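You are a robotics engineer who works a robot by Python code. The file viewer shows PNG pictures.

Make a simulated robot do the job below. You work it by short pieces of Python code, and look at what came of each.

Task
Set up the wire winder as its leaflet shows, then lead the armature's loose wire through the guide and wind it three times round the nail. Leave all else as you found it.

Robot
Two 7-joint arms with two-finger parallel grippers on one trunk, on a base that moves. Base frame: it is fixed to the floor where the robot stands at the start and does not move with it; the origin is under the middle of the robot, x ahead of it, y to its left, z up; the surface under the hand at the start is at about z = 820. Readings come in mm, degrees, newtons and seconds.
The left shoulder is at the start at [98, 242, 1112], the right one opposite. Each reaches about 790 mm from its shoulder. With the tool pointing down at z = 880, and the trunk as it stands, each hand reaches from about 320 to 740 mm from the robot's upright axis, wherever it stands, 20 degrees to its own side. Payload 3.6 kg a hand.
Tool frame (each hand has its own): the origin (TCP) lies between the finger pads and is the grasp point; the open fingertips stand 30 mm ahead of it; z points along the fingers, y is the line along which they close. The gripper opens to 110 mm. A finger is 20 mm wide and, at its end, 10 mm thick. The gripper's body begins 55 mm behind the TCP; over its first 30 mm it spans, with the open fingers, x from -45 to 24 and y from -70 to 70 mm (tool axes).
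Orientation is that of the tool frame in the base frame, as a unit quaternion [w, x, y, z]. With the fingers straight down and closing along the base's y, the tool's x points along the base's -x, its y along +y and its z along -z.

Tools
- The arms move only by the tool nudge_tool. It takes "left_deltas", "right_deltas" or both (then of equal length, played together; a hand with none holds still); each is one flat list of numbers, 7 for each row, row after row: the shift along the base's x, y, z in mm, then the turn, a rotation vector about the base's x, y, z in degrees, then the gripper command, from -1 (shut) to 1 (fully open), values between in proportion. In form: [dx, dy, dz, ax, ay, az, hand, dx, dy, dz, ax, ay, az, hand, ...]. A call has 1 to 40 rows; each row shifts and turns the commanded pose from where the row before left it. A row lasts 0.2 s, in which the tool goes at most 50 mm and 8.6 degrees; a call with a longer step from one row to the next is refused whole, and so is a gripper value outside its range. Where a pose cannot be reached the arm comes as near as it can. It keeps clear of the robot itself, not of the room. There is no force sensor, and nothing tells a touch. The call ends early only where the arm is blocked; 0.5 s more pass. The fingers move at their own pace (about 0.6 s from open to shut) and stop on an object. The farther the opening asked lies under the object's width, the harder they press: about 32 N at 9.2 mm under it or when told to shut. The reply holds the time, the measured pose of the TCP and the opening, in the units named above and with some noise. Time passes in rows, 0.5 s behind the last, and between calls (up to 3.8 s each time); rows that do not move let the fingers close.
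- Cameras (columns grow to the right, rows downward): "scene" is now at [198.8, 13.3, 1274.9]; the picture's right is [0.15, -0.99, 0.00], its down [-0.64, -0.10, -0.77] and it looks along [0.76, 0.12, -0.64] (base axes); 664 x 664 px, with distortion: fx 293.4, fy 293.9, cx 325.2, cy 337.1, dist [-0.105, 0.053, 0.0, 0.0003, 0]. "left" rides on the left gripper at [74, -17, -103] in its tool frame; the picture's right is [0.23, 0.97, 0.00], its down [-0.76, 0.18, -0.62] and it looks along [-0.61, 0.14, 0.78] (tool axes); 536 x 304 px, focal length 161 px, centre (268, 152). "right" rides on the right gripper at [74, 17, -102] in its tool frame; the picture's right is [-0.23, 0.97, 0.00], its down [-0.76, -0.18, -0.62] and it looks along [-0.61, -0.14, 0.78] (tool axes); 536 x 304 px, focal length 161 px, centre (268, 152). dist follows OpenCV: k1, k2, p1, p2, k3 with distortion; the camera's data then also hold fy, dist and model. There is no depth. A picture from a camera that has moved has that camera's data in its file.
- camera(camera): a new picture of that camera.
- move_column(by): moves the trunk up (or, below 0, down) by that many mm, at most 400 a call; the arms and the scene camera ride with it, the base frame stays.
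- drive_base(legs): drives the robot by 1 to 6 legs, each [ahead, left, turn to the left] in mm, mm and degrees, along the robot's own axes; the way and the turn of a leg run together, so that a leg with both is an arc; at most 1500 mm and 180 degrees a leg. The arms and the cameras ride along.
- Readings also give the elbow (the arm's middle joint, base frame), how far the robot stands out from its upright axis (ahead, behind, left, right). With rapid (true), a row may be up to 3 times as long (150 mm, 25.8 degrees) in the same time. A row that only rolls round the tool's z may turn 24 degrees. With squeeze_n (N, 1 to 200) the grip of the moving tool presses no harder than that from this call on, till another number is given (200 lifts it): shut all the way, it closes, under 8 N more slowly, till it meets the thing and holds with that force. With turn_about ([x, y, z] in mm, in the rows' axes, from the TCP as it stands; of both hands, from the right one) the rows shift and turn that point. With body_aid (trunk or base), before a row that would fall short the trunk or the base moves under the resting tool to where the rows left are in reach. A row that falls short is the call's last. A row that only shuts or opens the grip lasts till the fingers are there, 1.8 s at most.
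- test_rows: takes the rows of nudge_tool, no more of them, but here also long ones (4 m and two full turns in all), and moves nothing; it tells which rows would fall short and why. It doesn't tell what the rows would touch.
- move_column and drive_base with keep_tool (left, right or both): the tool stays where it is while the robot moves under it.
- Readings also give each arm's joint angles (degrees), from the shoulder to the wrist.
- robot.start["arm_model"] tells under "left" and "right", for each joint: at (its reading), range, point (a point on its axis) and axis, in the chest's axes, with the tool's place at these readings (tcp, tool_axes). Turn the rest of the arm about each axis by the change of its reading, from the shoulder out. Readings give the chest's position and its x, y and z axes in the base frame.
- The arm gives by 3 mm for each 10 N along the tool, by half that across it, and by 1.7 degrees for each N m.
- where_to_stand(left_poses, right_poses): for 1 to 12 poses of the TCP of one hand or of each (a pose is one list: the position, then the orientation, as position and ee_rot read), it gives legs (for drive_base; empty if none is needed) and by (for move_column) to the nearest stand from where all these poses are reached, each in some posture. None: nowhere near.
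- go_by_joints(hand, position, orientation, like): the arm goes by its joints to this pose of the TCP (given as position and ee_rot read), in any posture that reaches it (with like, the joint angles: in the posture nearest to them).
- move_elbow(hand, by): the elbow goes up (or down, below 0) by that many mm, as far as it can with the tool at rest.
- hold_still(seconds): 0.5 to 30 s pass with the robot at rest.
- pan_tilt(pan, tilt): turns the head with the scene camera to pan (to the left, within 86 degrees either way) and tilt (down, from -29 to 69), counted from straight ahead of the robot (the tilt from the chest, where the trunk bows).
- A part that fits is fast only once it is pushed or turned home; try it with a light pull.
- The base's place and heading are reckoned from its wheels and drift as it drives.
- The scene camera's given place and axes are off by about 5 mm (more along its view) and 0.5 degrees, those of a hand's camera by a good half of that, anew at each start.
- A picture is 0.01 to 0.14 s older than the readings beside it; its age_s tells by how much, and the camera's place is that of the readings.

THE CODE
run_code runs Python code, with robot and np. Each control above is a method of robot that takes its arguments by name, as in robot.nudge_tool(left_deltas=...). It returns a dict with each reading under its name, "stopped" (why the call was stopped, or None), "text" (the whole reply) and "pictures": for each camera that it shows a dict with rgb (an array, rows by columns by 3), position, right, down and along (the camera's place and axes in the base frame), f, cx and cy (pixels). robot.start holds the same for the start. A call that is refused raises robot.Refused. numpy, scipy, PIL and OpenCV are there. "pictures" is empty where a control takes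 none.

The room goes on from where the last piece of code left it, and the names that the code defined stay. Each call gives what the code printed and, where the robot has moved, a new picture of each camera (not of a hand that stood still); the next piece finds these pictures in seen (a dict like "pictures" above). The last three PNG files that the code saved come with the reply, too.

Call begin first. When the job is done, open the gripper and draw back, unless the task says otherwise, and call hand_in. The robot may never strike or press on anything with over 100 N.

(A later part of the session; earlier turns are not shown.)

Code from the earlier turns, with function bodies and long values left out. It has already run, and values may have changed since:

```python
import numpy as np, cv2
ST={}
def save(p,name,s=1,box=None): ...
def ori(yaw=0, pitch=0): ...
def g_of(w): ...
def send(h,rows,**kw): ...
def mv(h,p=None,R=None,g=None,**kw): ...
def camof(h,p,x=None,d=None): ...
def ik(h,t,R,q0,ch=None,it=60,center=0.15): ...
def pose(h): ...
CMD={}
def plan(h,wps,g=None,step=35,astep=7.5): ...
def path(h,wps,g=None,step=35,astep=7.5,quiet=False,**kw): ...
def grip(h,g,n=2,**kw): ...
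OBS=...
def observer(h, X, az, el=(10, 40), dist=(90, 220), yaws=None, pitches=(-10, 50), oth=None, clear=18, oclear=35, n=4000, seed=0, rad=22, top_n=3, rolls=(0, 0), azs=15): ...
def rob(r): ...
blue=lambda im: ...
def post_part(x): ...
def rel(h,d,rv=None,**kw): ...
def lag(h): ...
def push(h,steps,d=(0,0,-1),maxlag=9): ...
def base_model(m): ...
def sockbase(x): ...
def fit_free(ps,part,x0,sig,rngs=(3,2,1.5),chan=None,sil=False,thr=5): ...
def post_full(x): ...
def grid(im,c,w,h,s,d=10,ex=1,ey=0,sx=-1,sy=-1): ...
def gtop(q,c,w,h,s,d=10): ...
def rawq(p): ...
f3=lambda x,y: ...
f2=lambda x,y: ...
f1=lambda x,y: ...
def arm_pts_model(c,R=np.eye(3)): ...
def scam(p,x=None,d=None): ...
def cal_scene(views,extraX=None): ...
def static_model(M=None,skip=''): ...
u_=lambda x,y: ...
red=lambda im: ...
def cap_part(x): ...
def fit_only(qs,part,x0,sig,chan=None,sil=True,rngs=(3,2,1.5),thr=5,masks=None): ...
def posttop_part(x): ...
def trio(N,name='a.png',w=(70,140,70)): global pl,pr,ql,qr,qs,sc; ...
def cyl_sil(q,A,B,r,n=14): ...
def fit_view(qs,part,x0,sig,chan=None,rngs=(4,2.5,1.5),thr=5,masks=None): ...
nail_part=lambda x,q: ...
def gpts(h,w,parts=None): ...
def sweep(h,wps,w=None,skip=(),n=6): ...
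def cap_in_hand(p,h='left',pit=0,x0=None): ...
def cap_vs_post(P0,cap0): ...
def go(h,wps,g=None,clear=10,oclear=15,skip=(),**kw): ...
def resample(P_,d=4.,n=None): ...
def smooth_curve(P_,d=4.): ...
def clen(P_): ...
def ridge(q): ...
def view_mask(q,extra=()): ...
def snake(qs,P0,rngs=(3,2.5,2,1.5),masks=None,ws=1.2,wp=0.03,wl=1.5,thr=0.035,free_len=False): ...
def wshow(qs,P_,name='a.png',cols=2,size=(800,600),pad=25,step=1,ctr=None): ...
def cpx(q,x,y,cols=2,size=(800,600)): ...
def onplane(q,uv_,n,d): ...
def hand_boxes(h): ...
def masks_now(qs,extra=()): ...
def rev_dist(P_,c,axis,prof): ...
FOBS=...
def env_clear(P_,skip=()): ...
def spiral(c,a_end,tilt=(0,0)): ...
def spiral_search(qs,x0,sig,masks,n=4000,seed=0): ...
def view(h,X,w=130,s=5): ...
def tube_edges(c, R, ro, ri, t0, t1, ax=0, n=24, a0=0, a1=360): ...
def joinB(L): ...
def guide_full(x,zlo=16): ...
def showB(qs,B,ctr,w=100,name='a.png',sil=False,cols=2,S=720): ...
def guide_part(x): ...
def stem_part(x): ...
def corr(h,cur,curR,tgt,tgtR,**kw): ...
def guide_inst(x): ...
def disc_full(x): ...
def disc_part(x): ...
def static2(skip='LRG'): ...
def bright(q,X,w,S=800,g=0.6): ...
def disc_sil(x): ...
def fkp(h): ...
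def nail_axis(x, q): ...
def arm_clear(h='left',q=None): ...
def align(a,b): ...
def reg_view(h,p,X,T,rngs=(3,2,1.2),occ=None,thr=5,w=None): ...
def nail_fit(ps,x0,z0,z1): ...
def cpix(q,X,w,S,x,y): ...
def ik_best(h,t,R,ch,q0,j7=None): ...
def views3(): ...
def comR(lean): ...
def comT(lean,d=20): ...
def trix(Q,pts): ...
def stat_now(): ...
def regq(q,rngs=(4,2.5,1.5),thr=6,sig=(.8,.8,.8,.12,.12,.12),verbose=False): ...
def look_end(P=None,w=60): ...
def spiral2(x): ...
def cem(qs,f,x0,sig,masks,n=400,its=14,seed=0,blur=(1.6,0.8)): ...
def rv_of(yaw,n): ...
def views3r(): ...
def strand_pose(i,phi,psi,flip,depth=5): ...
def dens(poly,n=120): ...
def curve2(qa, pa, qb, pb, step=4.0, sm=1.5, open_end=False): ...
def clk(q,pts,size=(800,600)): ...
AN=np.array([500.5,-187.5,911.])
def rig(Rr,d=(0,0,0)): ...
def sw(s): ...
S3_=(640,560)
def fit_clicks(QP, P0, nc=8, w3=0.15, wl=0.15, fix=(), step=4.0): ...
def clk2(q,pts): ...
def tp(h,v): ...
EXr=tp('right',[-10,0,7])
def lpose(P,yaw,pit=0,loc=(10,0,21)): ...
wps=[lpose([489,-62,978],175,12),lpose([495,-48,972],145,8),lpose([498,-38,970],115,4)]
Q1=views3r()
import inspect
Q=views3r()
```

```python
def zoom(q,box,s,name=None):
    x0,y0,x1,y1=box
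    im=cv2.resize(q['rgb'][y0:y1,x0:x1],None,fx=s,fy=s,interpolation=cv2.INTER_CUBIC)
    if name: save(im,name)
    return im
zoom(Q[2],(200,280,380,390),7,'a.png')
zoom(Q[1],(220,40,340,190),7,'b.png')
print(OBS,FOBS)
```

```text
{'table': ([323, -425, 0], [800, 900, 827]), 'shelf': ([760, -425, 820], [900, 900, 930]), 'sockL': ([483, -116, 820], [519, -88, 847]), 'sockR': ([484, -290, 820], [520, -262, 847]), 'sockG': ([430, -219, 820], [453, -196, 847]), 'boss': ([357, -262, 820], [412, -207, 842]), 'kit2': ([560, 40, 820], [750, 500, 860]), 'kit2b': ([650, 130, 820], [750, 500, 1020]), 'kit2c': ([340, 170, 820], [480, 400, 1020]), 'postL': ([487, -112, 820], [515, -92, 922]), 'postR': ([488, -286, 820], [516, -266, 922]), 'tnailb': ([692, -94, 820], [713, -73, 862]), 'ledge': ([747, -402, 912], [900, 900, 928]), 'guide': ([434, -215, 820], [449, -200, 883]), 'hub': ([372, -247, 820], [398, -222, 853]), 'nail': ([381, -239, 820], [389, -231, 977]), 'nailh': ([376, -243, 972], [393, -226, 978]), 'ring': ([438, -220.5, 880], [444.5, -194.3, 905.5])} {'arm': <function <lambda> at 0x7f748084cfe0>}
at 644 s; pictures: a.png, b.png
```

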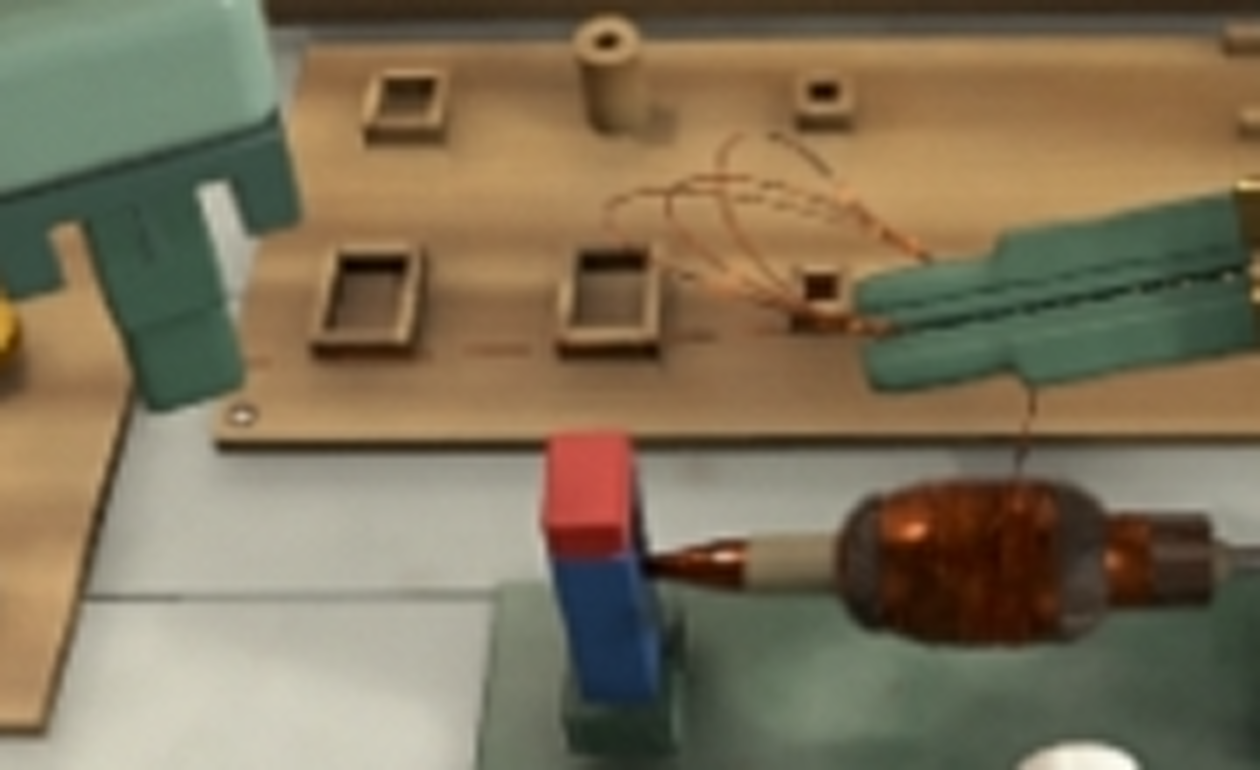

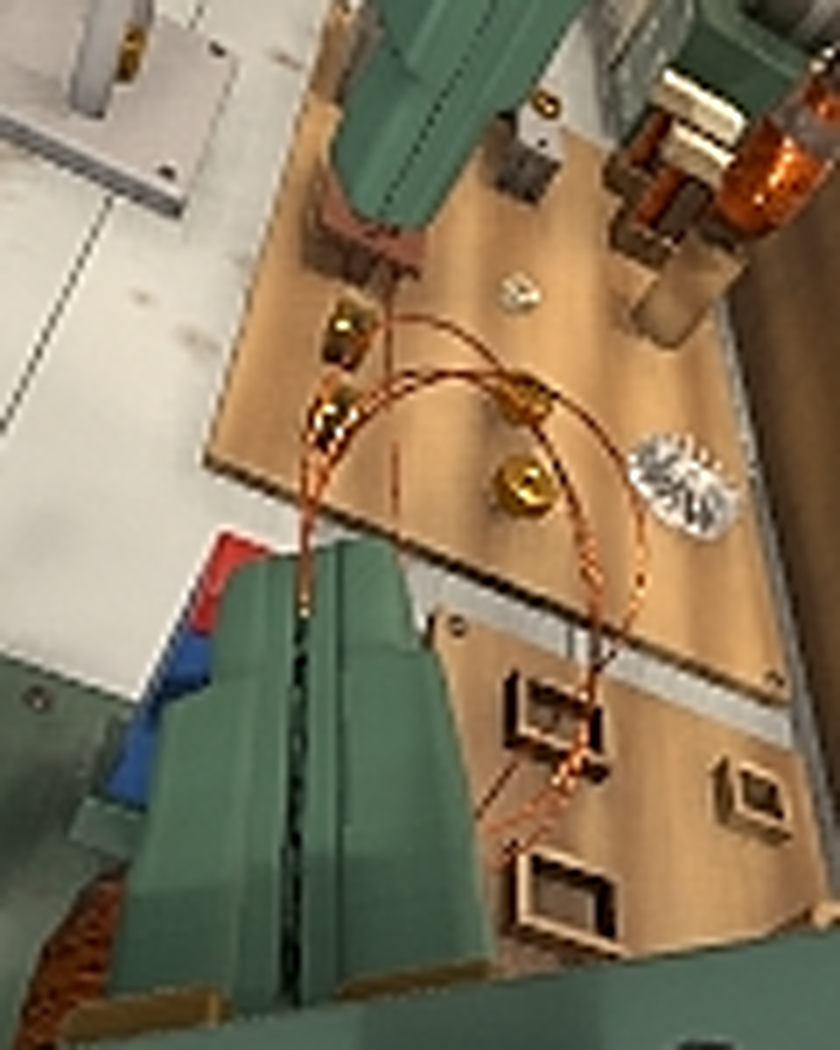

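```python
print(lag('left').round(1),lag('right').round(1),CMD['left'][0],CMD['right'][0])
P=tp('left',(10,0,21));print(P)
go('left',[lpose(P,100,2),lpose(P,88,0)],step=10,astep=4)
print(lag('left').round(1),lag('right').round(1),arm_clear())
Q=views3r()
zoom(Q[2],(200,280,380,390),7,'a.png')
zoom(Q[1],(220,40,340,190),7,'b.png')
zoom(Q[0],(180,0,400,150),5,'c.png')
```

```text
[1.3 0.7 2.8] [-0.7 -1.6  0.3] [494.4  -30.29 991.65] [ 495.31 -191.18  982.3 ]
[498. -38. 970.]
sweep [(64, 'postL', 102), (66, 'postL', 102)]
left at [500.1 -26.5 992.6] w=0.1 err [1.7 1.5 1.6] rot [ 0.1  0.3 -0.1] j [130.5, 36.1, -116.3, 117.2, -96.9, 86.8, -44.2]
[1.6 1.2 2.4] [-0.4 -1.7  0.1] (196, array([ 395.,  231., 1260.]))
at 646 s; pictures: scene, left, a.png, b.png, c.png
```

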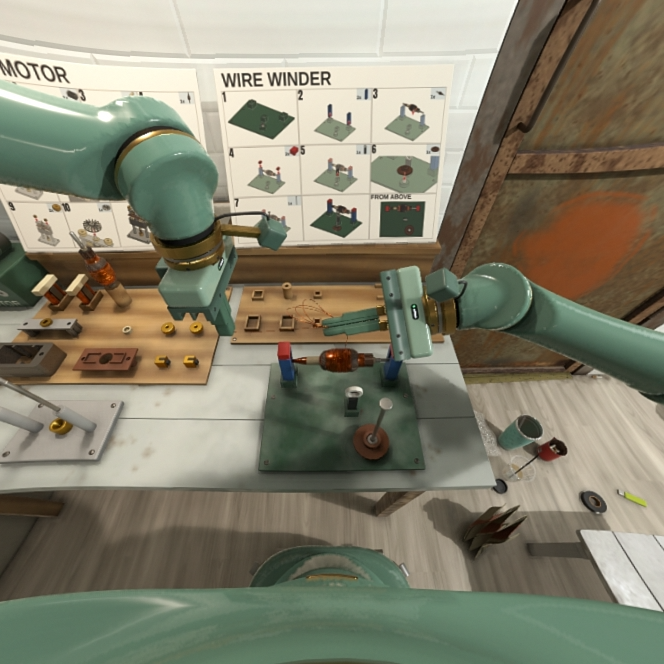

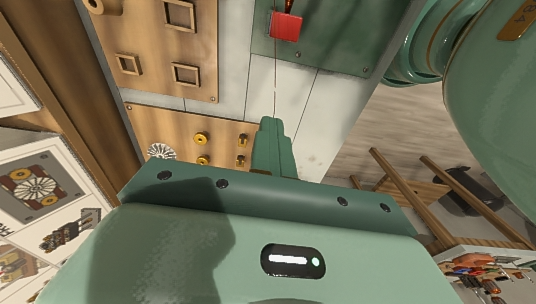

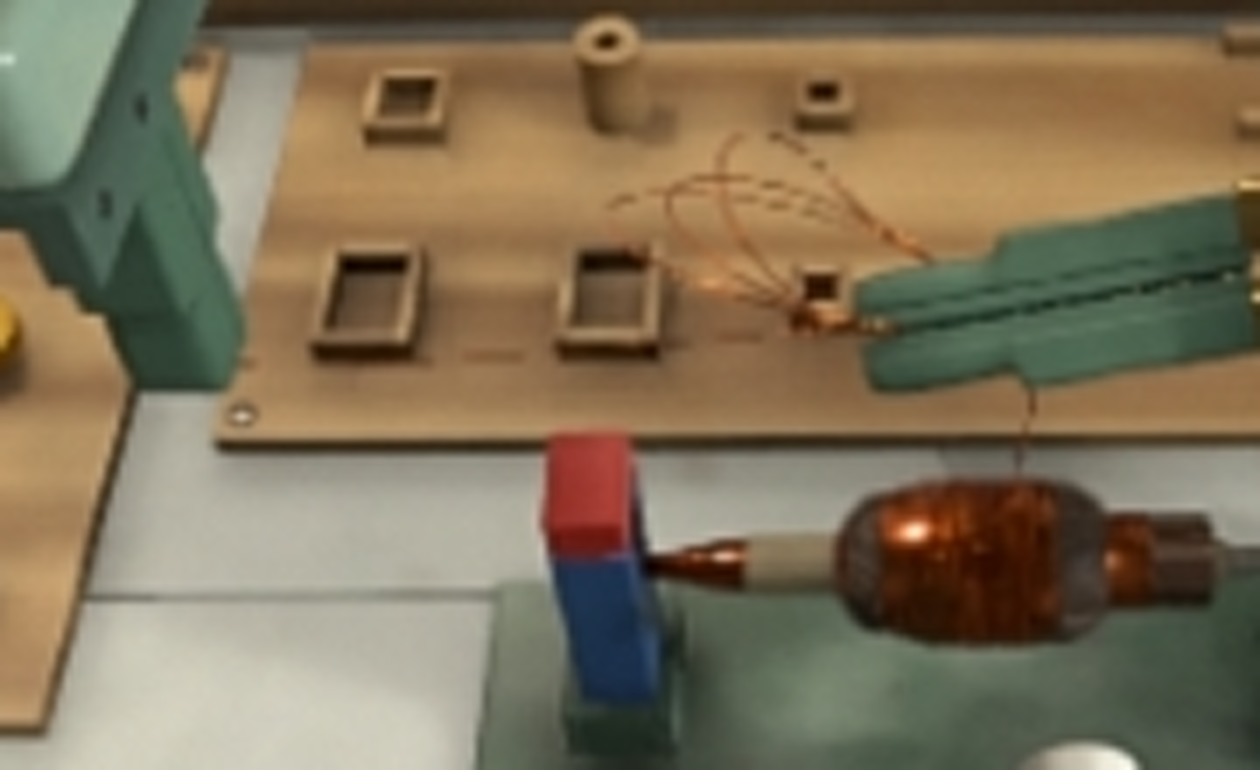

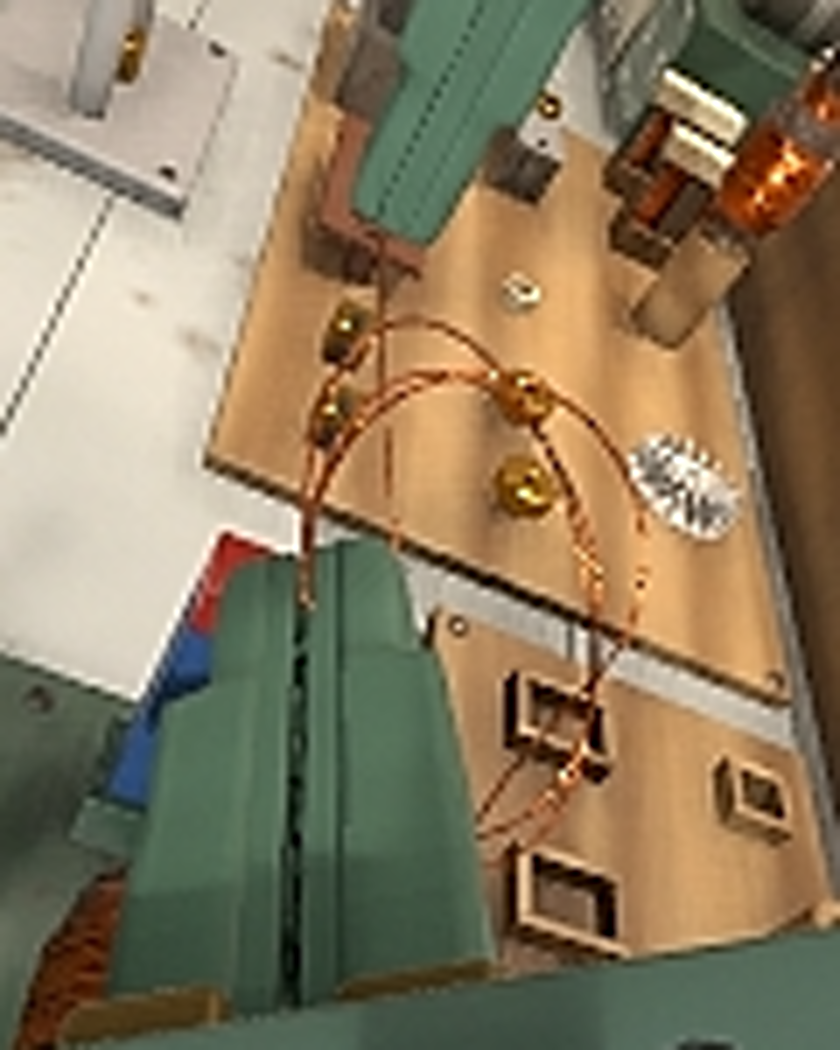

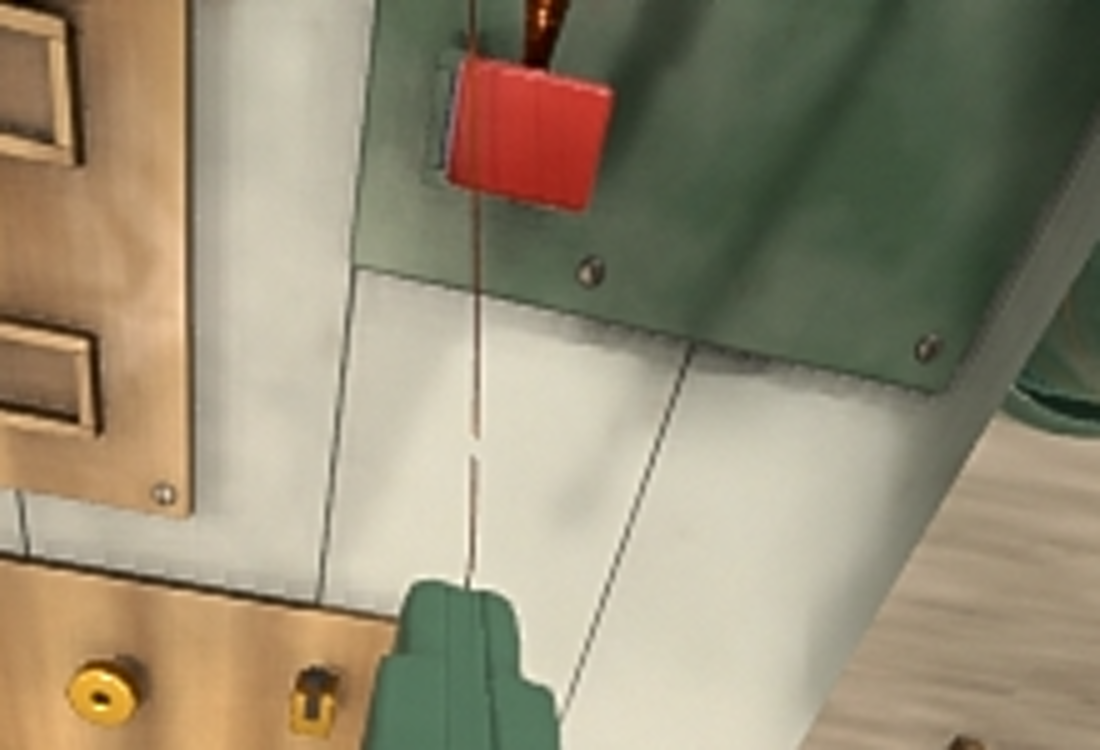

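```python
l0=lag('left');r0=lag('right')
for i in range(5):
    rel('left',(0,2.5,0),step=2.5,quiet=True)
    dl=lag('left')-l0;dr=lag('right')-r0
    print(CMD['left'][0].round(1),dl.round(2),dr.round(2),ST['right_grip_width'])
    if dr[1]-dl[1]>1.6: break
Q=views3r()
zoom(Q[2],(200,280,380,390),7,'a.png')
zoom(Q[1],(220,40,340,190),7,'b.png')
zoom(Q[0],(180,0,400,150),5,'c.png')
```

```text
[498.3 -25.5 991. ] [ 0.26 -0.48 -0.04] [-0.05  0.01  0.  ] 0.0
[498.3 -23.  991. ] [-1.03 -1.68  0.64] [-0.14  0.16  0.07] 0.0
at 647 s; pictures: scene, left, a.png, b.png, c.png
```

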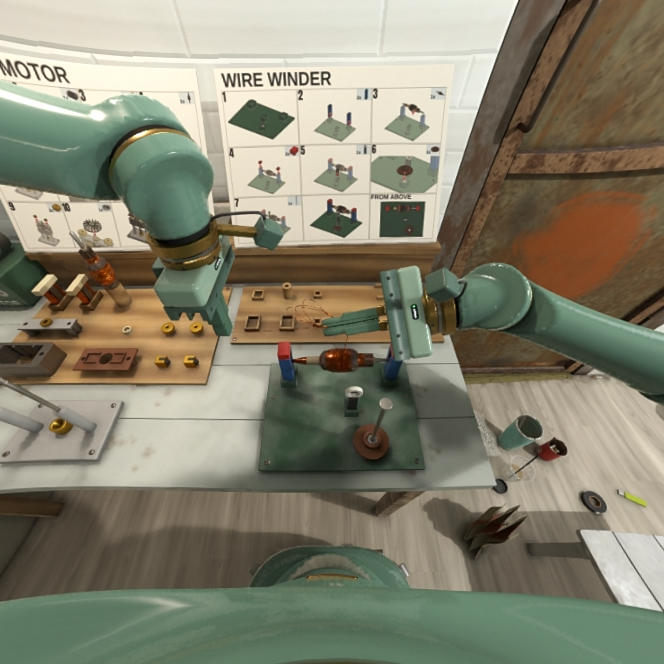

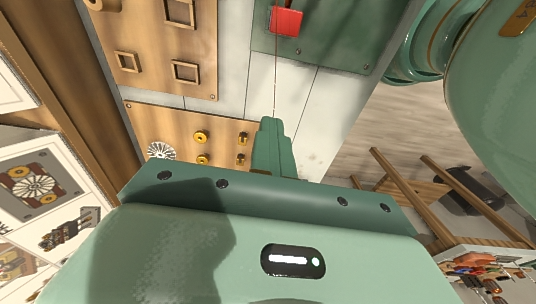

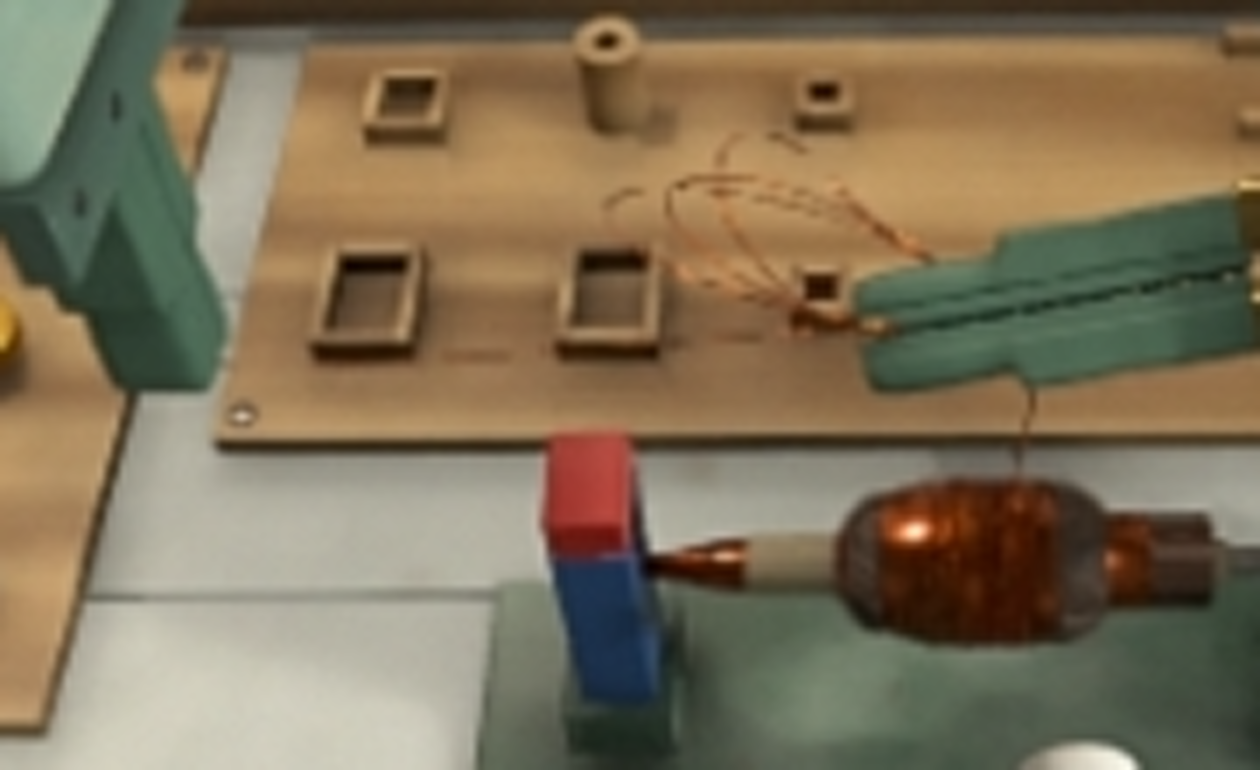

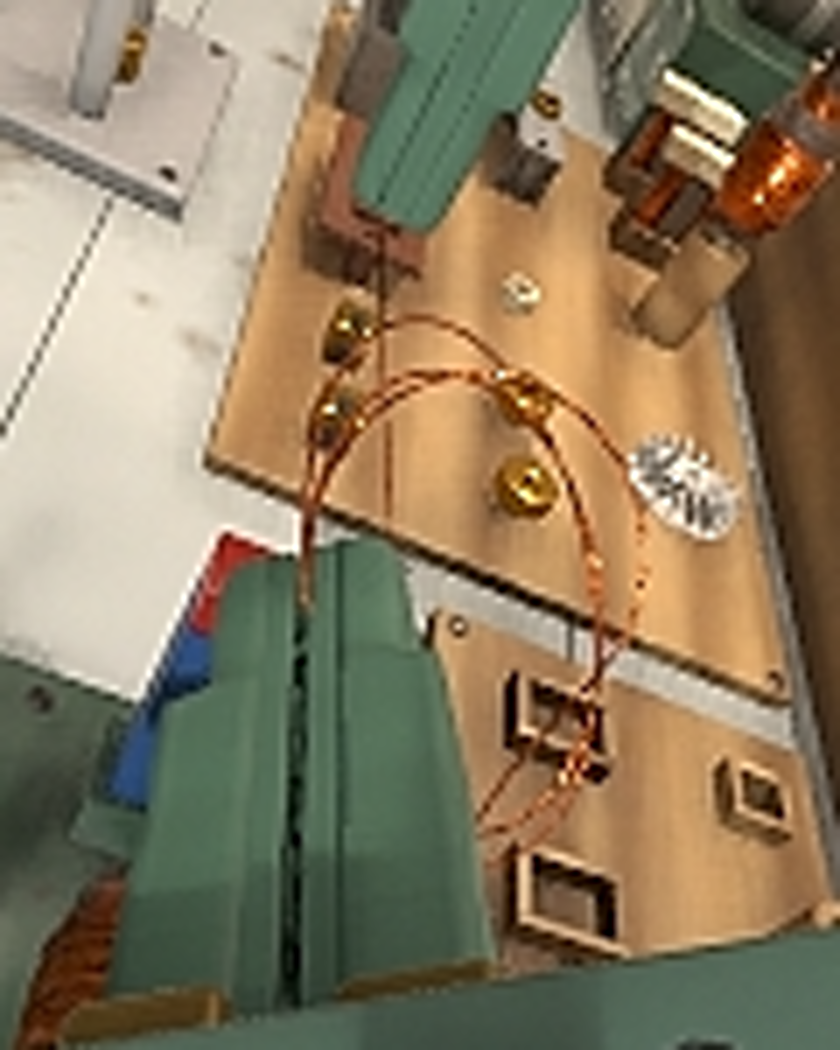

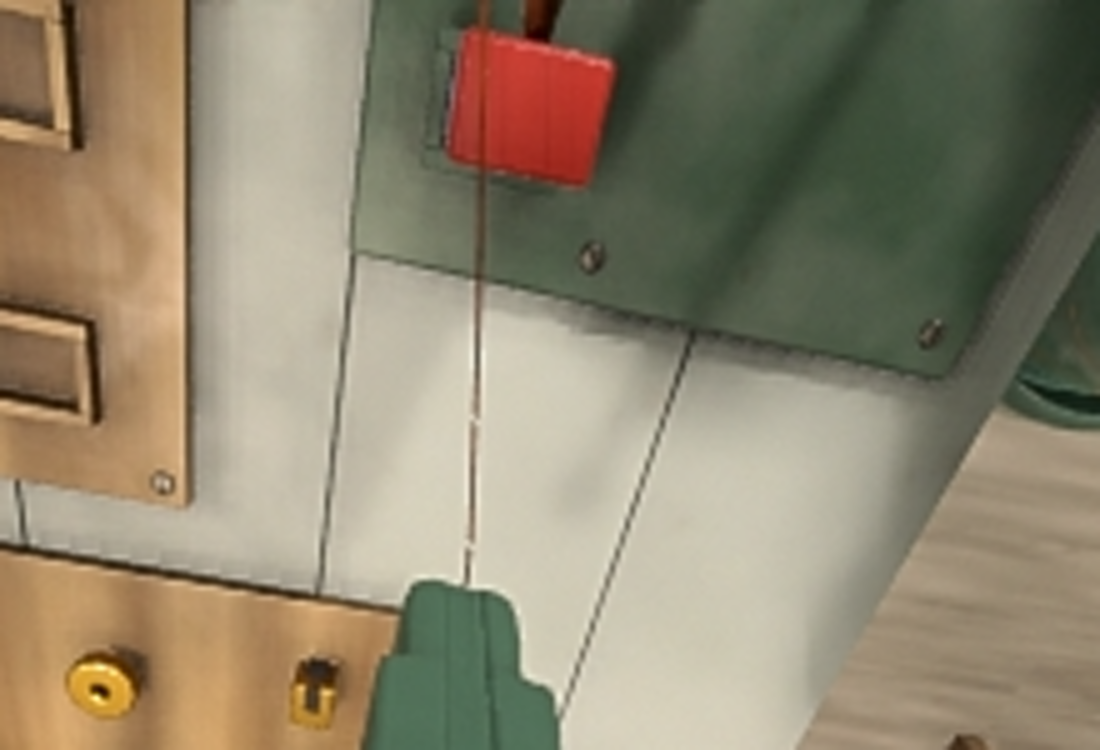

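```python
rel('left',(0,-3,0),step=3,quiet=True)
grip('right',g_of(18),4)
Q=views3r()
zoom(Q[2],(200,280,380,390),7,'a.png')
zoom(Q[1],(220,40,340,190),7,'b.png')
zoom(Q[0],(180,0,400,150),5,'c.png')
```

```text
right width 18.1
at 649 s; pictures: scene, right, a.png, b.png, c.png
```

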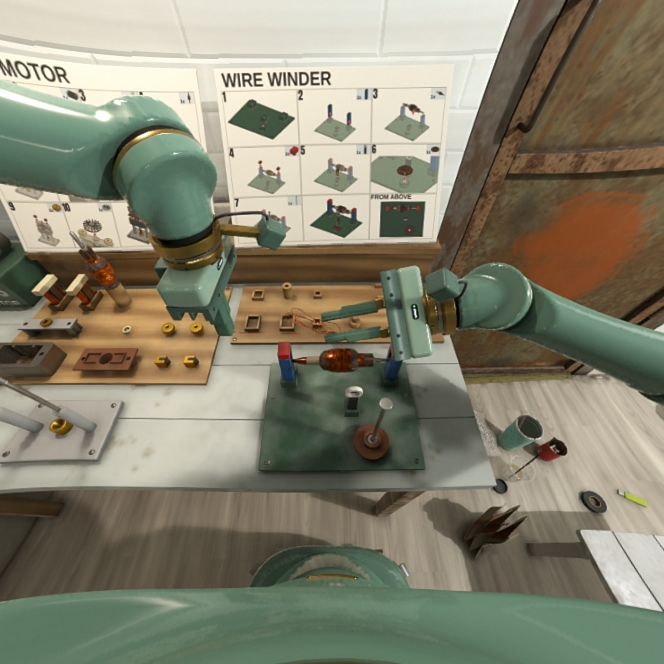

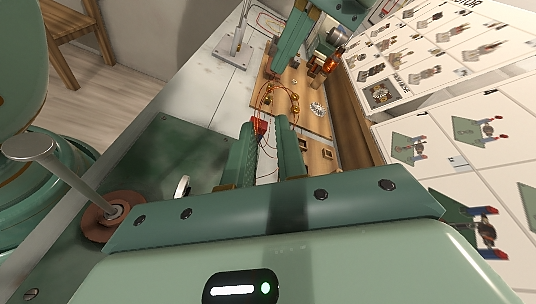

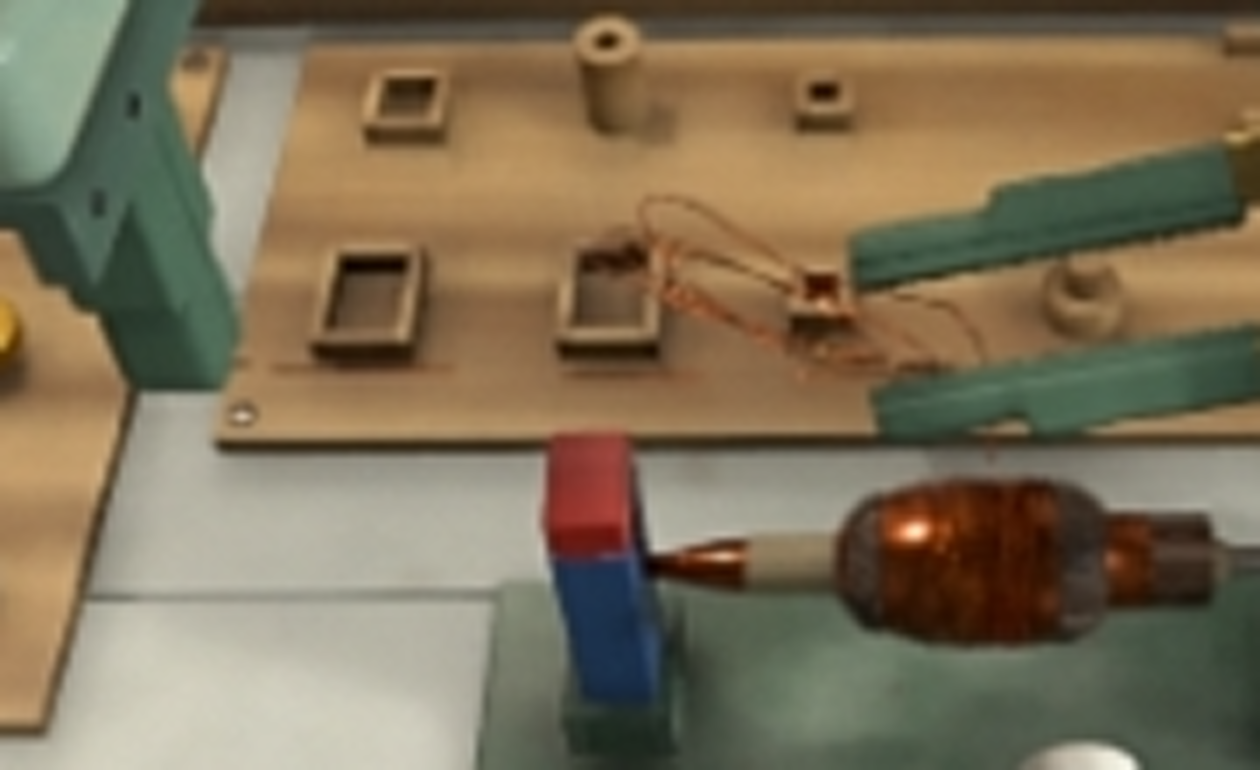

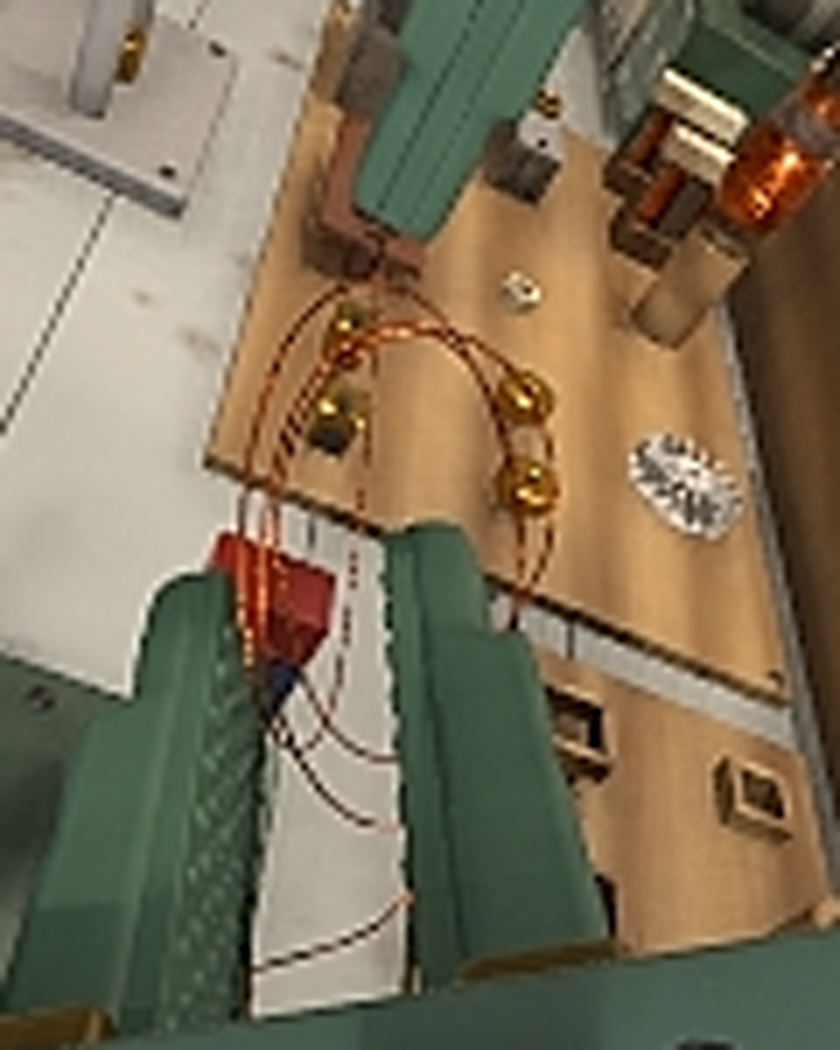

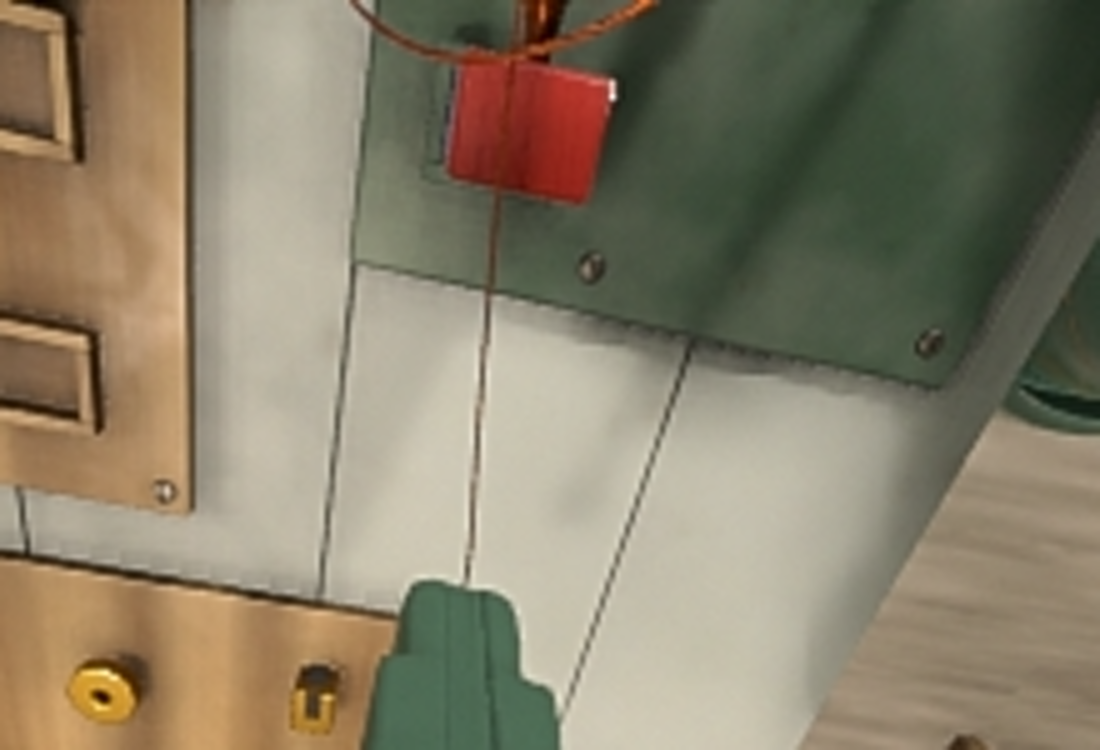

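```python
t,R=CMD['right']
go('right',[(t-R[:,2]*60,R)],step=12)
Q=views3r()
zoom(Q[2],(200,280,380,390),7,'a.png')
zoom(Q[1],(200,30,360,190),6,'b.png')
zoom(Q[0],(180,0,400,150),5,'c.png')
```

```text
sweep [(27, 'postR', 100)]
right at [ 492.9 -251.1  997.5] w=18.1 err [-2.4 -2.  -0.3] rot [-0.1 -0.1 -0.1] j [60.5, 55.4, -59.0, 119.1, -66.6, 46.8, -109.4]
at 652 s; pictures: scene, right, a.png, b.png, c.png
```

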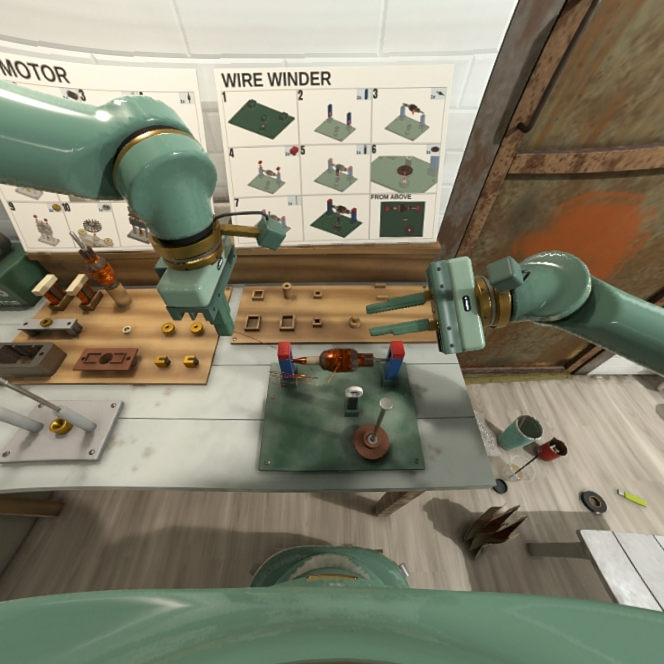

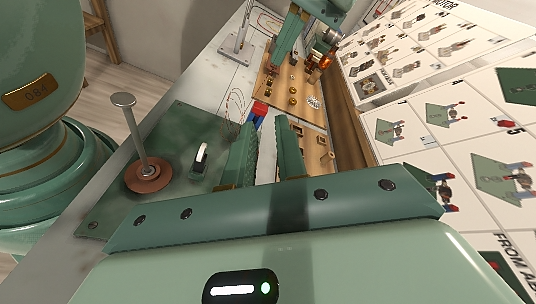

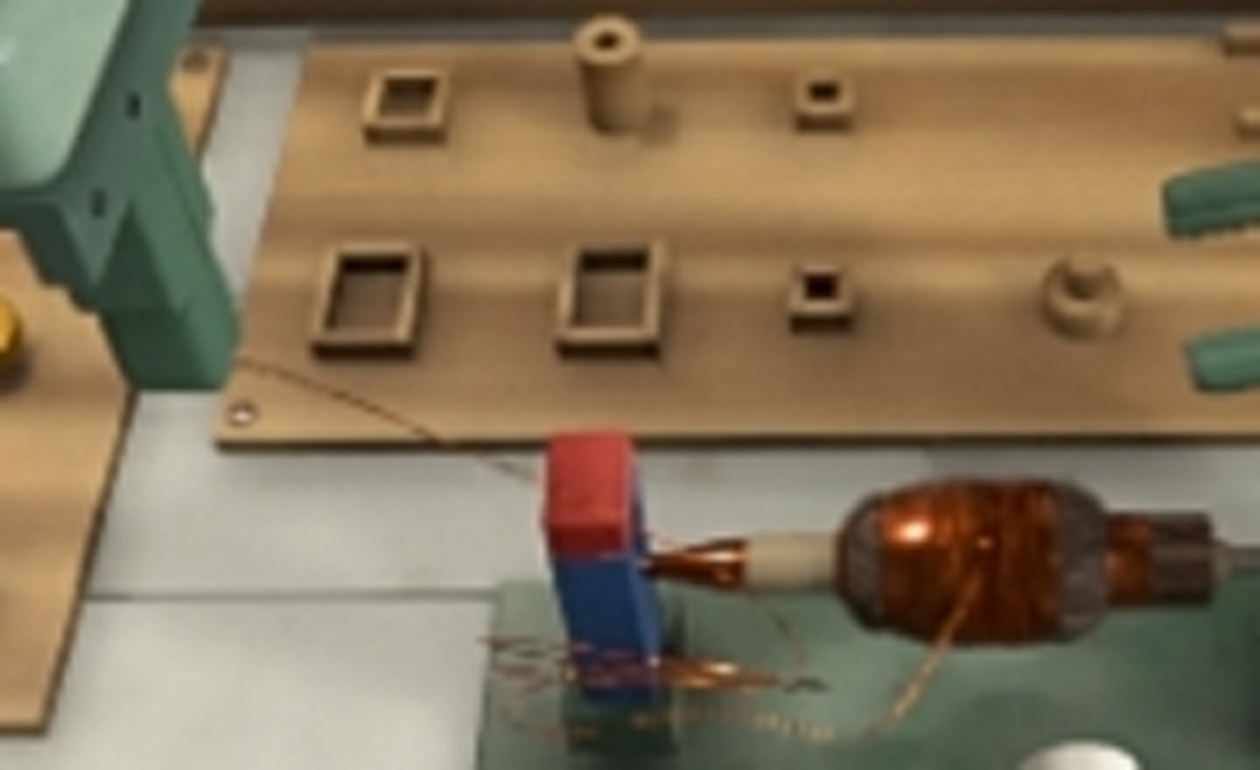

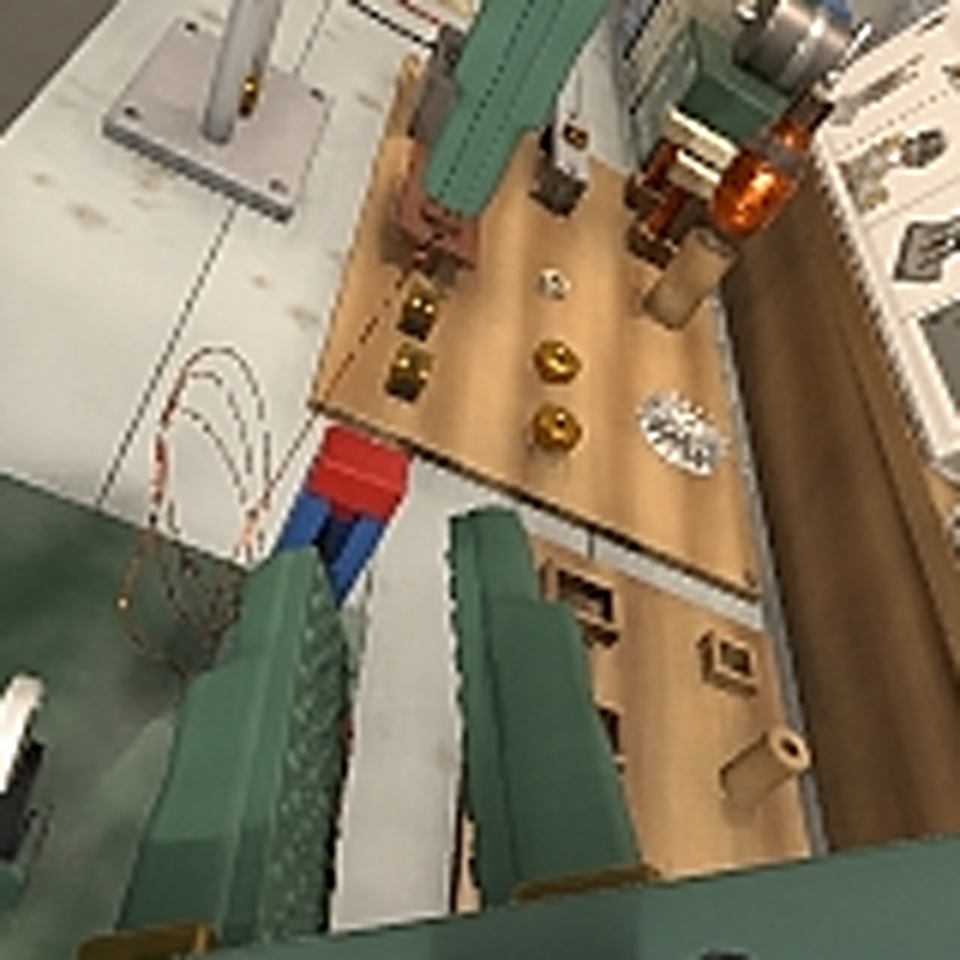

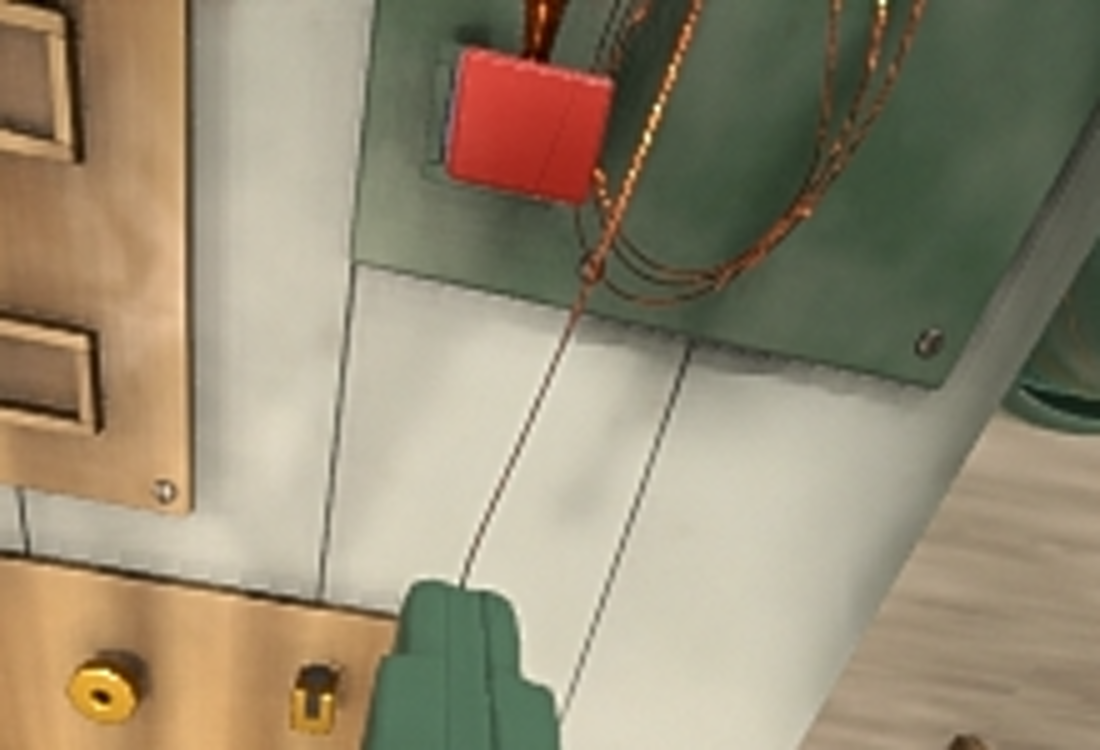

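```python
q=np.array(ST['left_joint angles'],float)
for P,yaw,pit in [((500,-20,1010),88,12),((500,0,1040),88,22),((500,60,1080),90,30),((500,110,1110),90,32),((500,160,1140),90,32),((500,210,1165),90,32)]:
    t,R=lpose(P,yaw,pit);q,err,mar,elb=ik('left',t,R,q);print(P,np.linalg.norm(np.array(P)-AN).round(),q.round(0),round(err,1),round(mar),np.round(elb),arm_clear('left',q)[0])
```

```text
(500, -20, 1010) 195.0 [ 129.   33. -108.  114. -108.  111.  -52.] 0.0 30 [ 404.  216. 1262.] 197
(500, 0, 1040) 228.0 [ 136.   29. -112.  112. -111.  121.  -59.] 0.0 32 [ 397.  196. 1293.] 220
(500, 60, 1080) 300.0 [ 145.   32. -119.  112. -116.  130.  -71.] 0.0 25 [ 365.  214. 1322.] 238
(500, 110, 1110) 358.0 [ 151.   38. -123.  112. -121.  136.  -83.] 0.0 19 [ 334.  241. 1331.] 246
(500, 160, 1140) 416.0 [ 158.   44. -128.  110. -127.  141.  -96.] 0.0 12 [ 302.  268. 1333.] 252
(500, 210, 1165) 472.0 [ 164.   48. -133.  106. -134.  145. -109.] 0.0 6 [ 275.  287. 1331.] 256
at 652 s; pictures: none, as the robot has not moved
```

```python
go('left',[lpose((495,-32,1000),88,10),lpose((495,-10,1035),88,20),lpose((495,40,1060),88,22)],step=12,astep=4)
print(arm_clear(),lag('left').round(1))
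Q=views3r()
zoom(Q[2],(130,230,380,400),5,'a.png')
zoom(Q[1],(180,0,380,190),5,'b.png')
zoom(Q[0],(160,0,400,150),5,'c.png')
```

```text
sweep [(72, 'postL', 122), (99, 'postL', 125), (115, 'kit2c', 144)]
left at [ 495.5   42.4 1084.9] w=0.1 err [0.4 1.  1.7] rot [ 0.1  0.3 -0. ] j [150.5, 31.0, -126.1, 114.5, -98.7, 110.0, -62.1]
(250, array([ 349.,  210., 1341.])) [0.1 0.7 2.3]
at 655 s; pictures: scene, left, a.png, b.png, c.png
```

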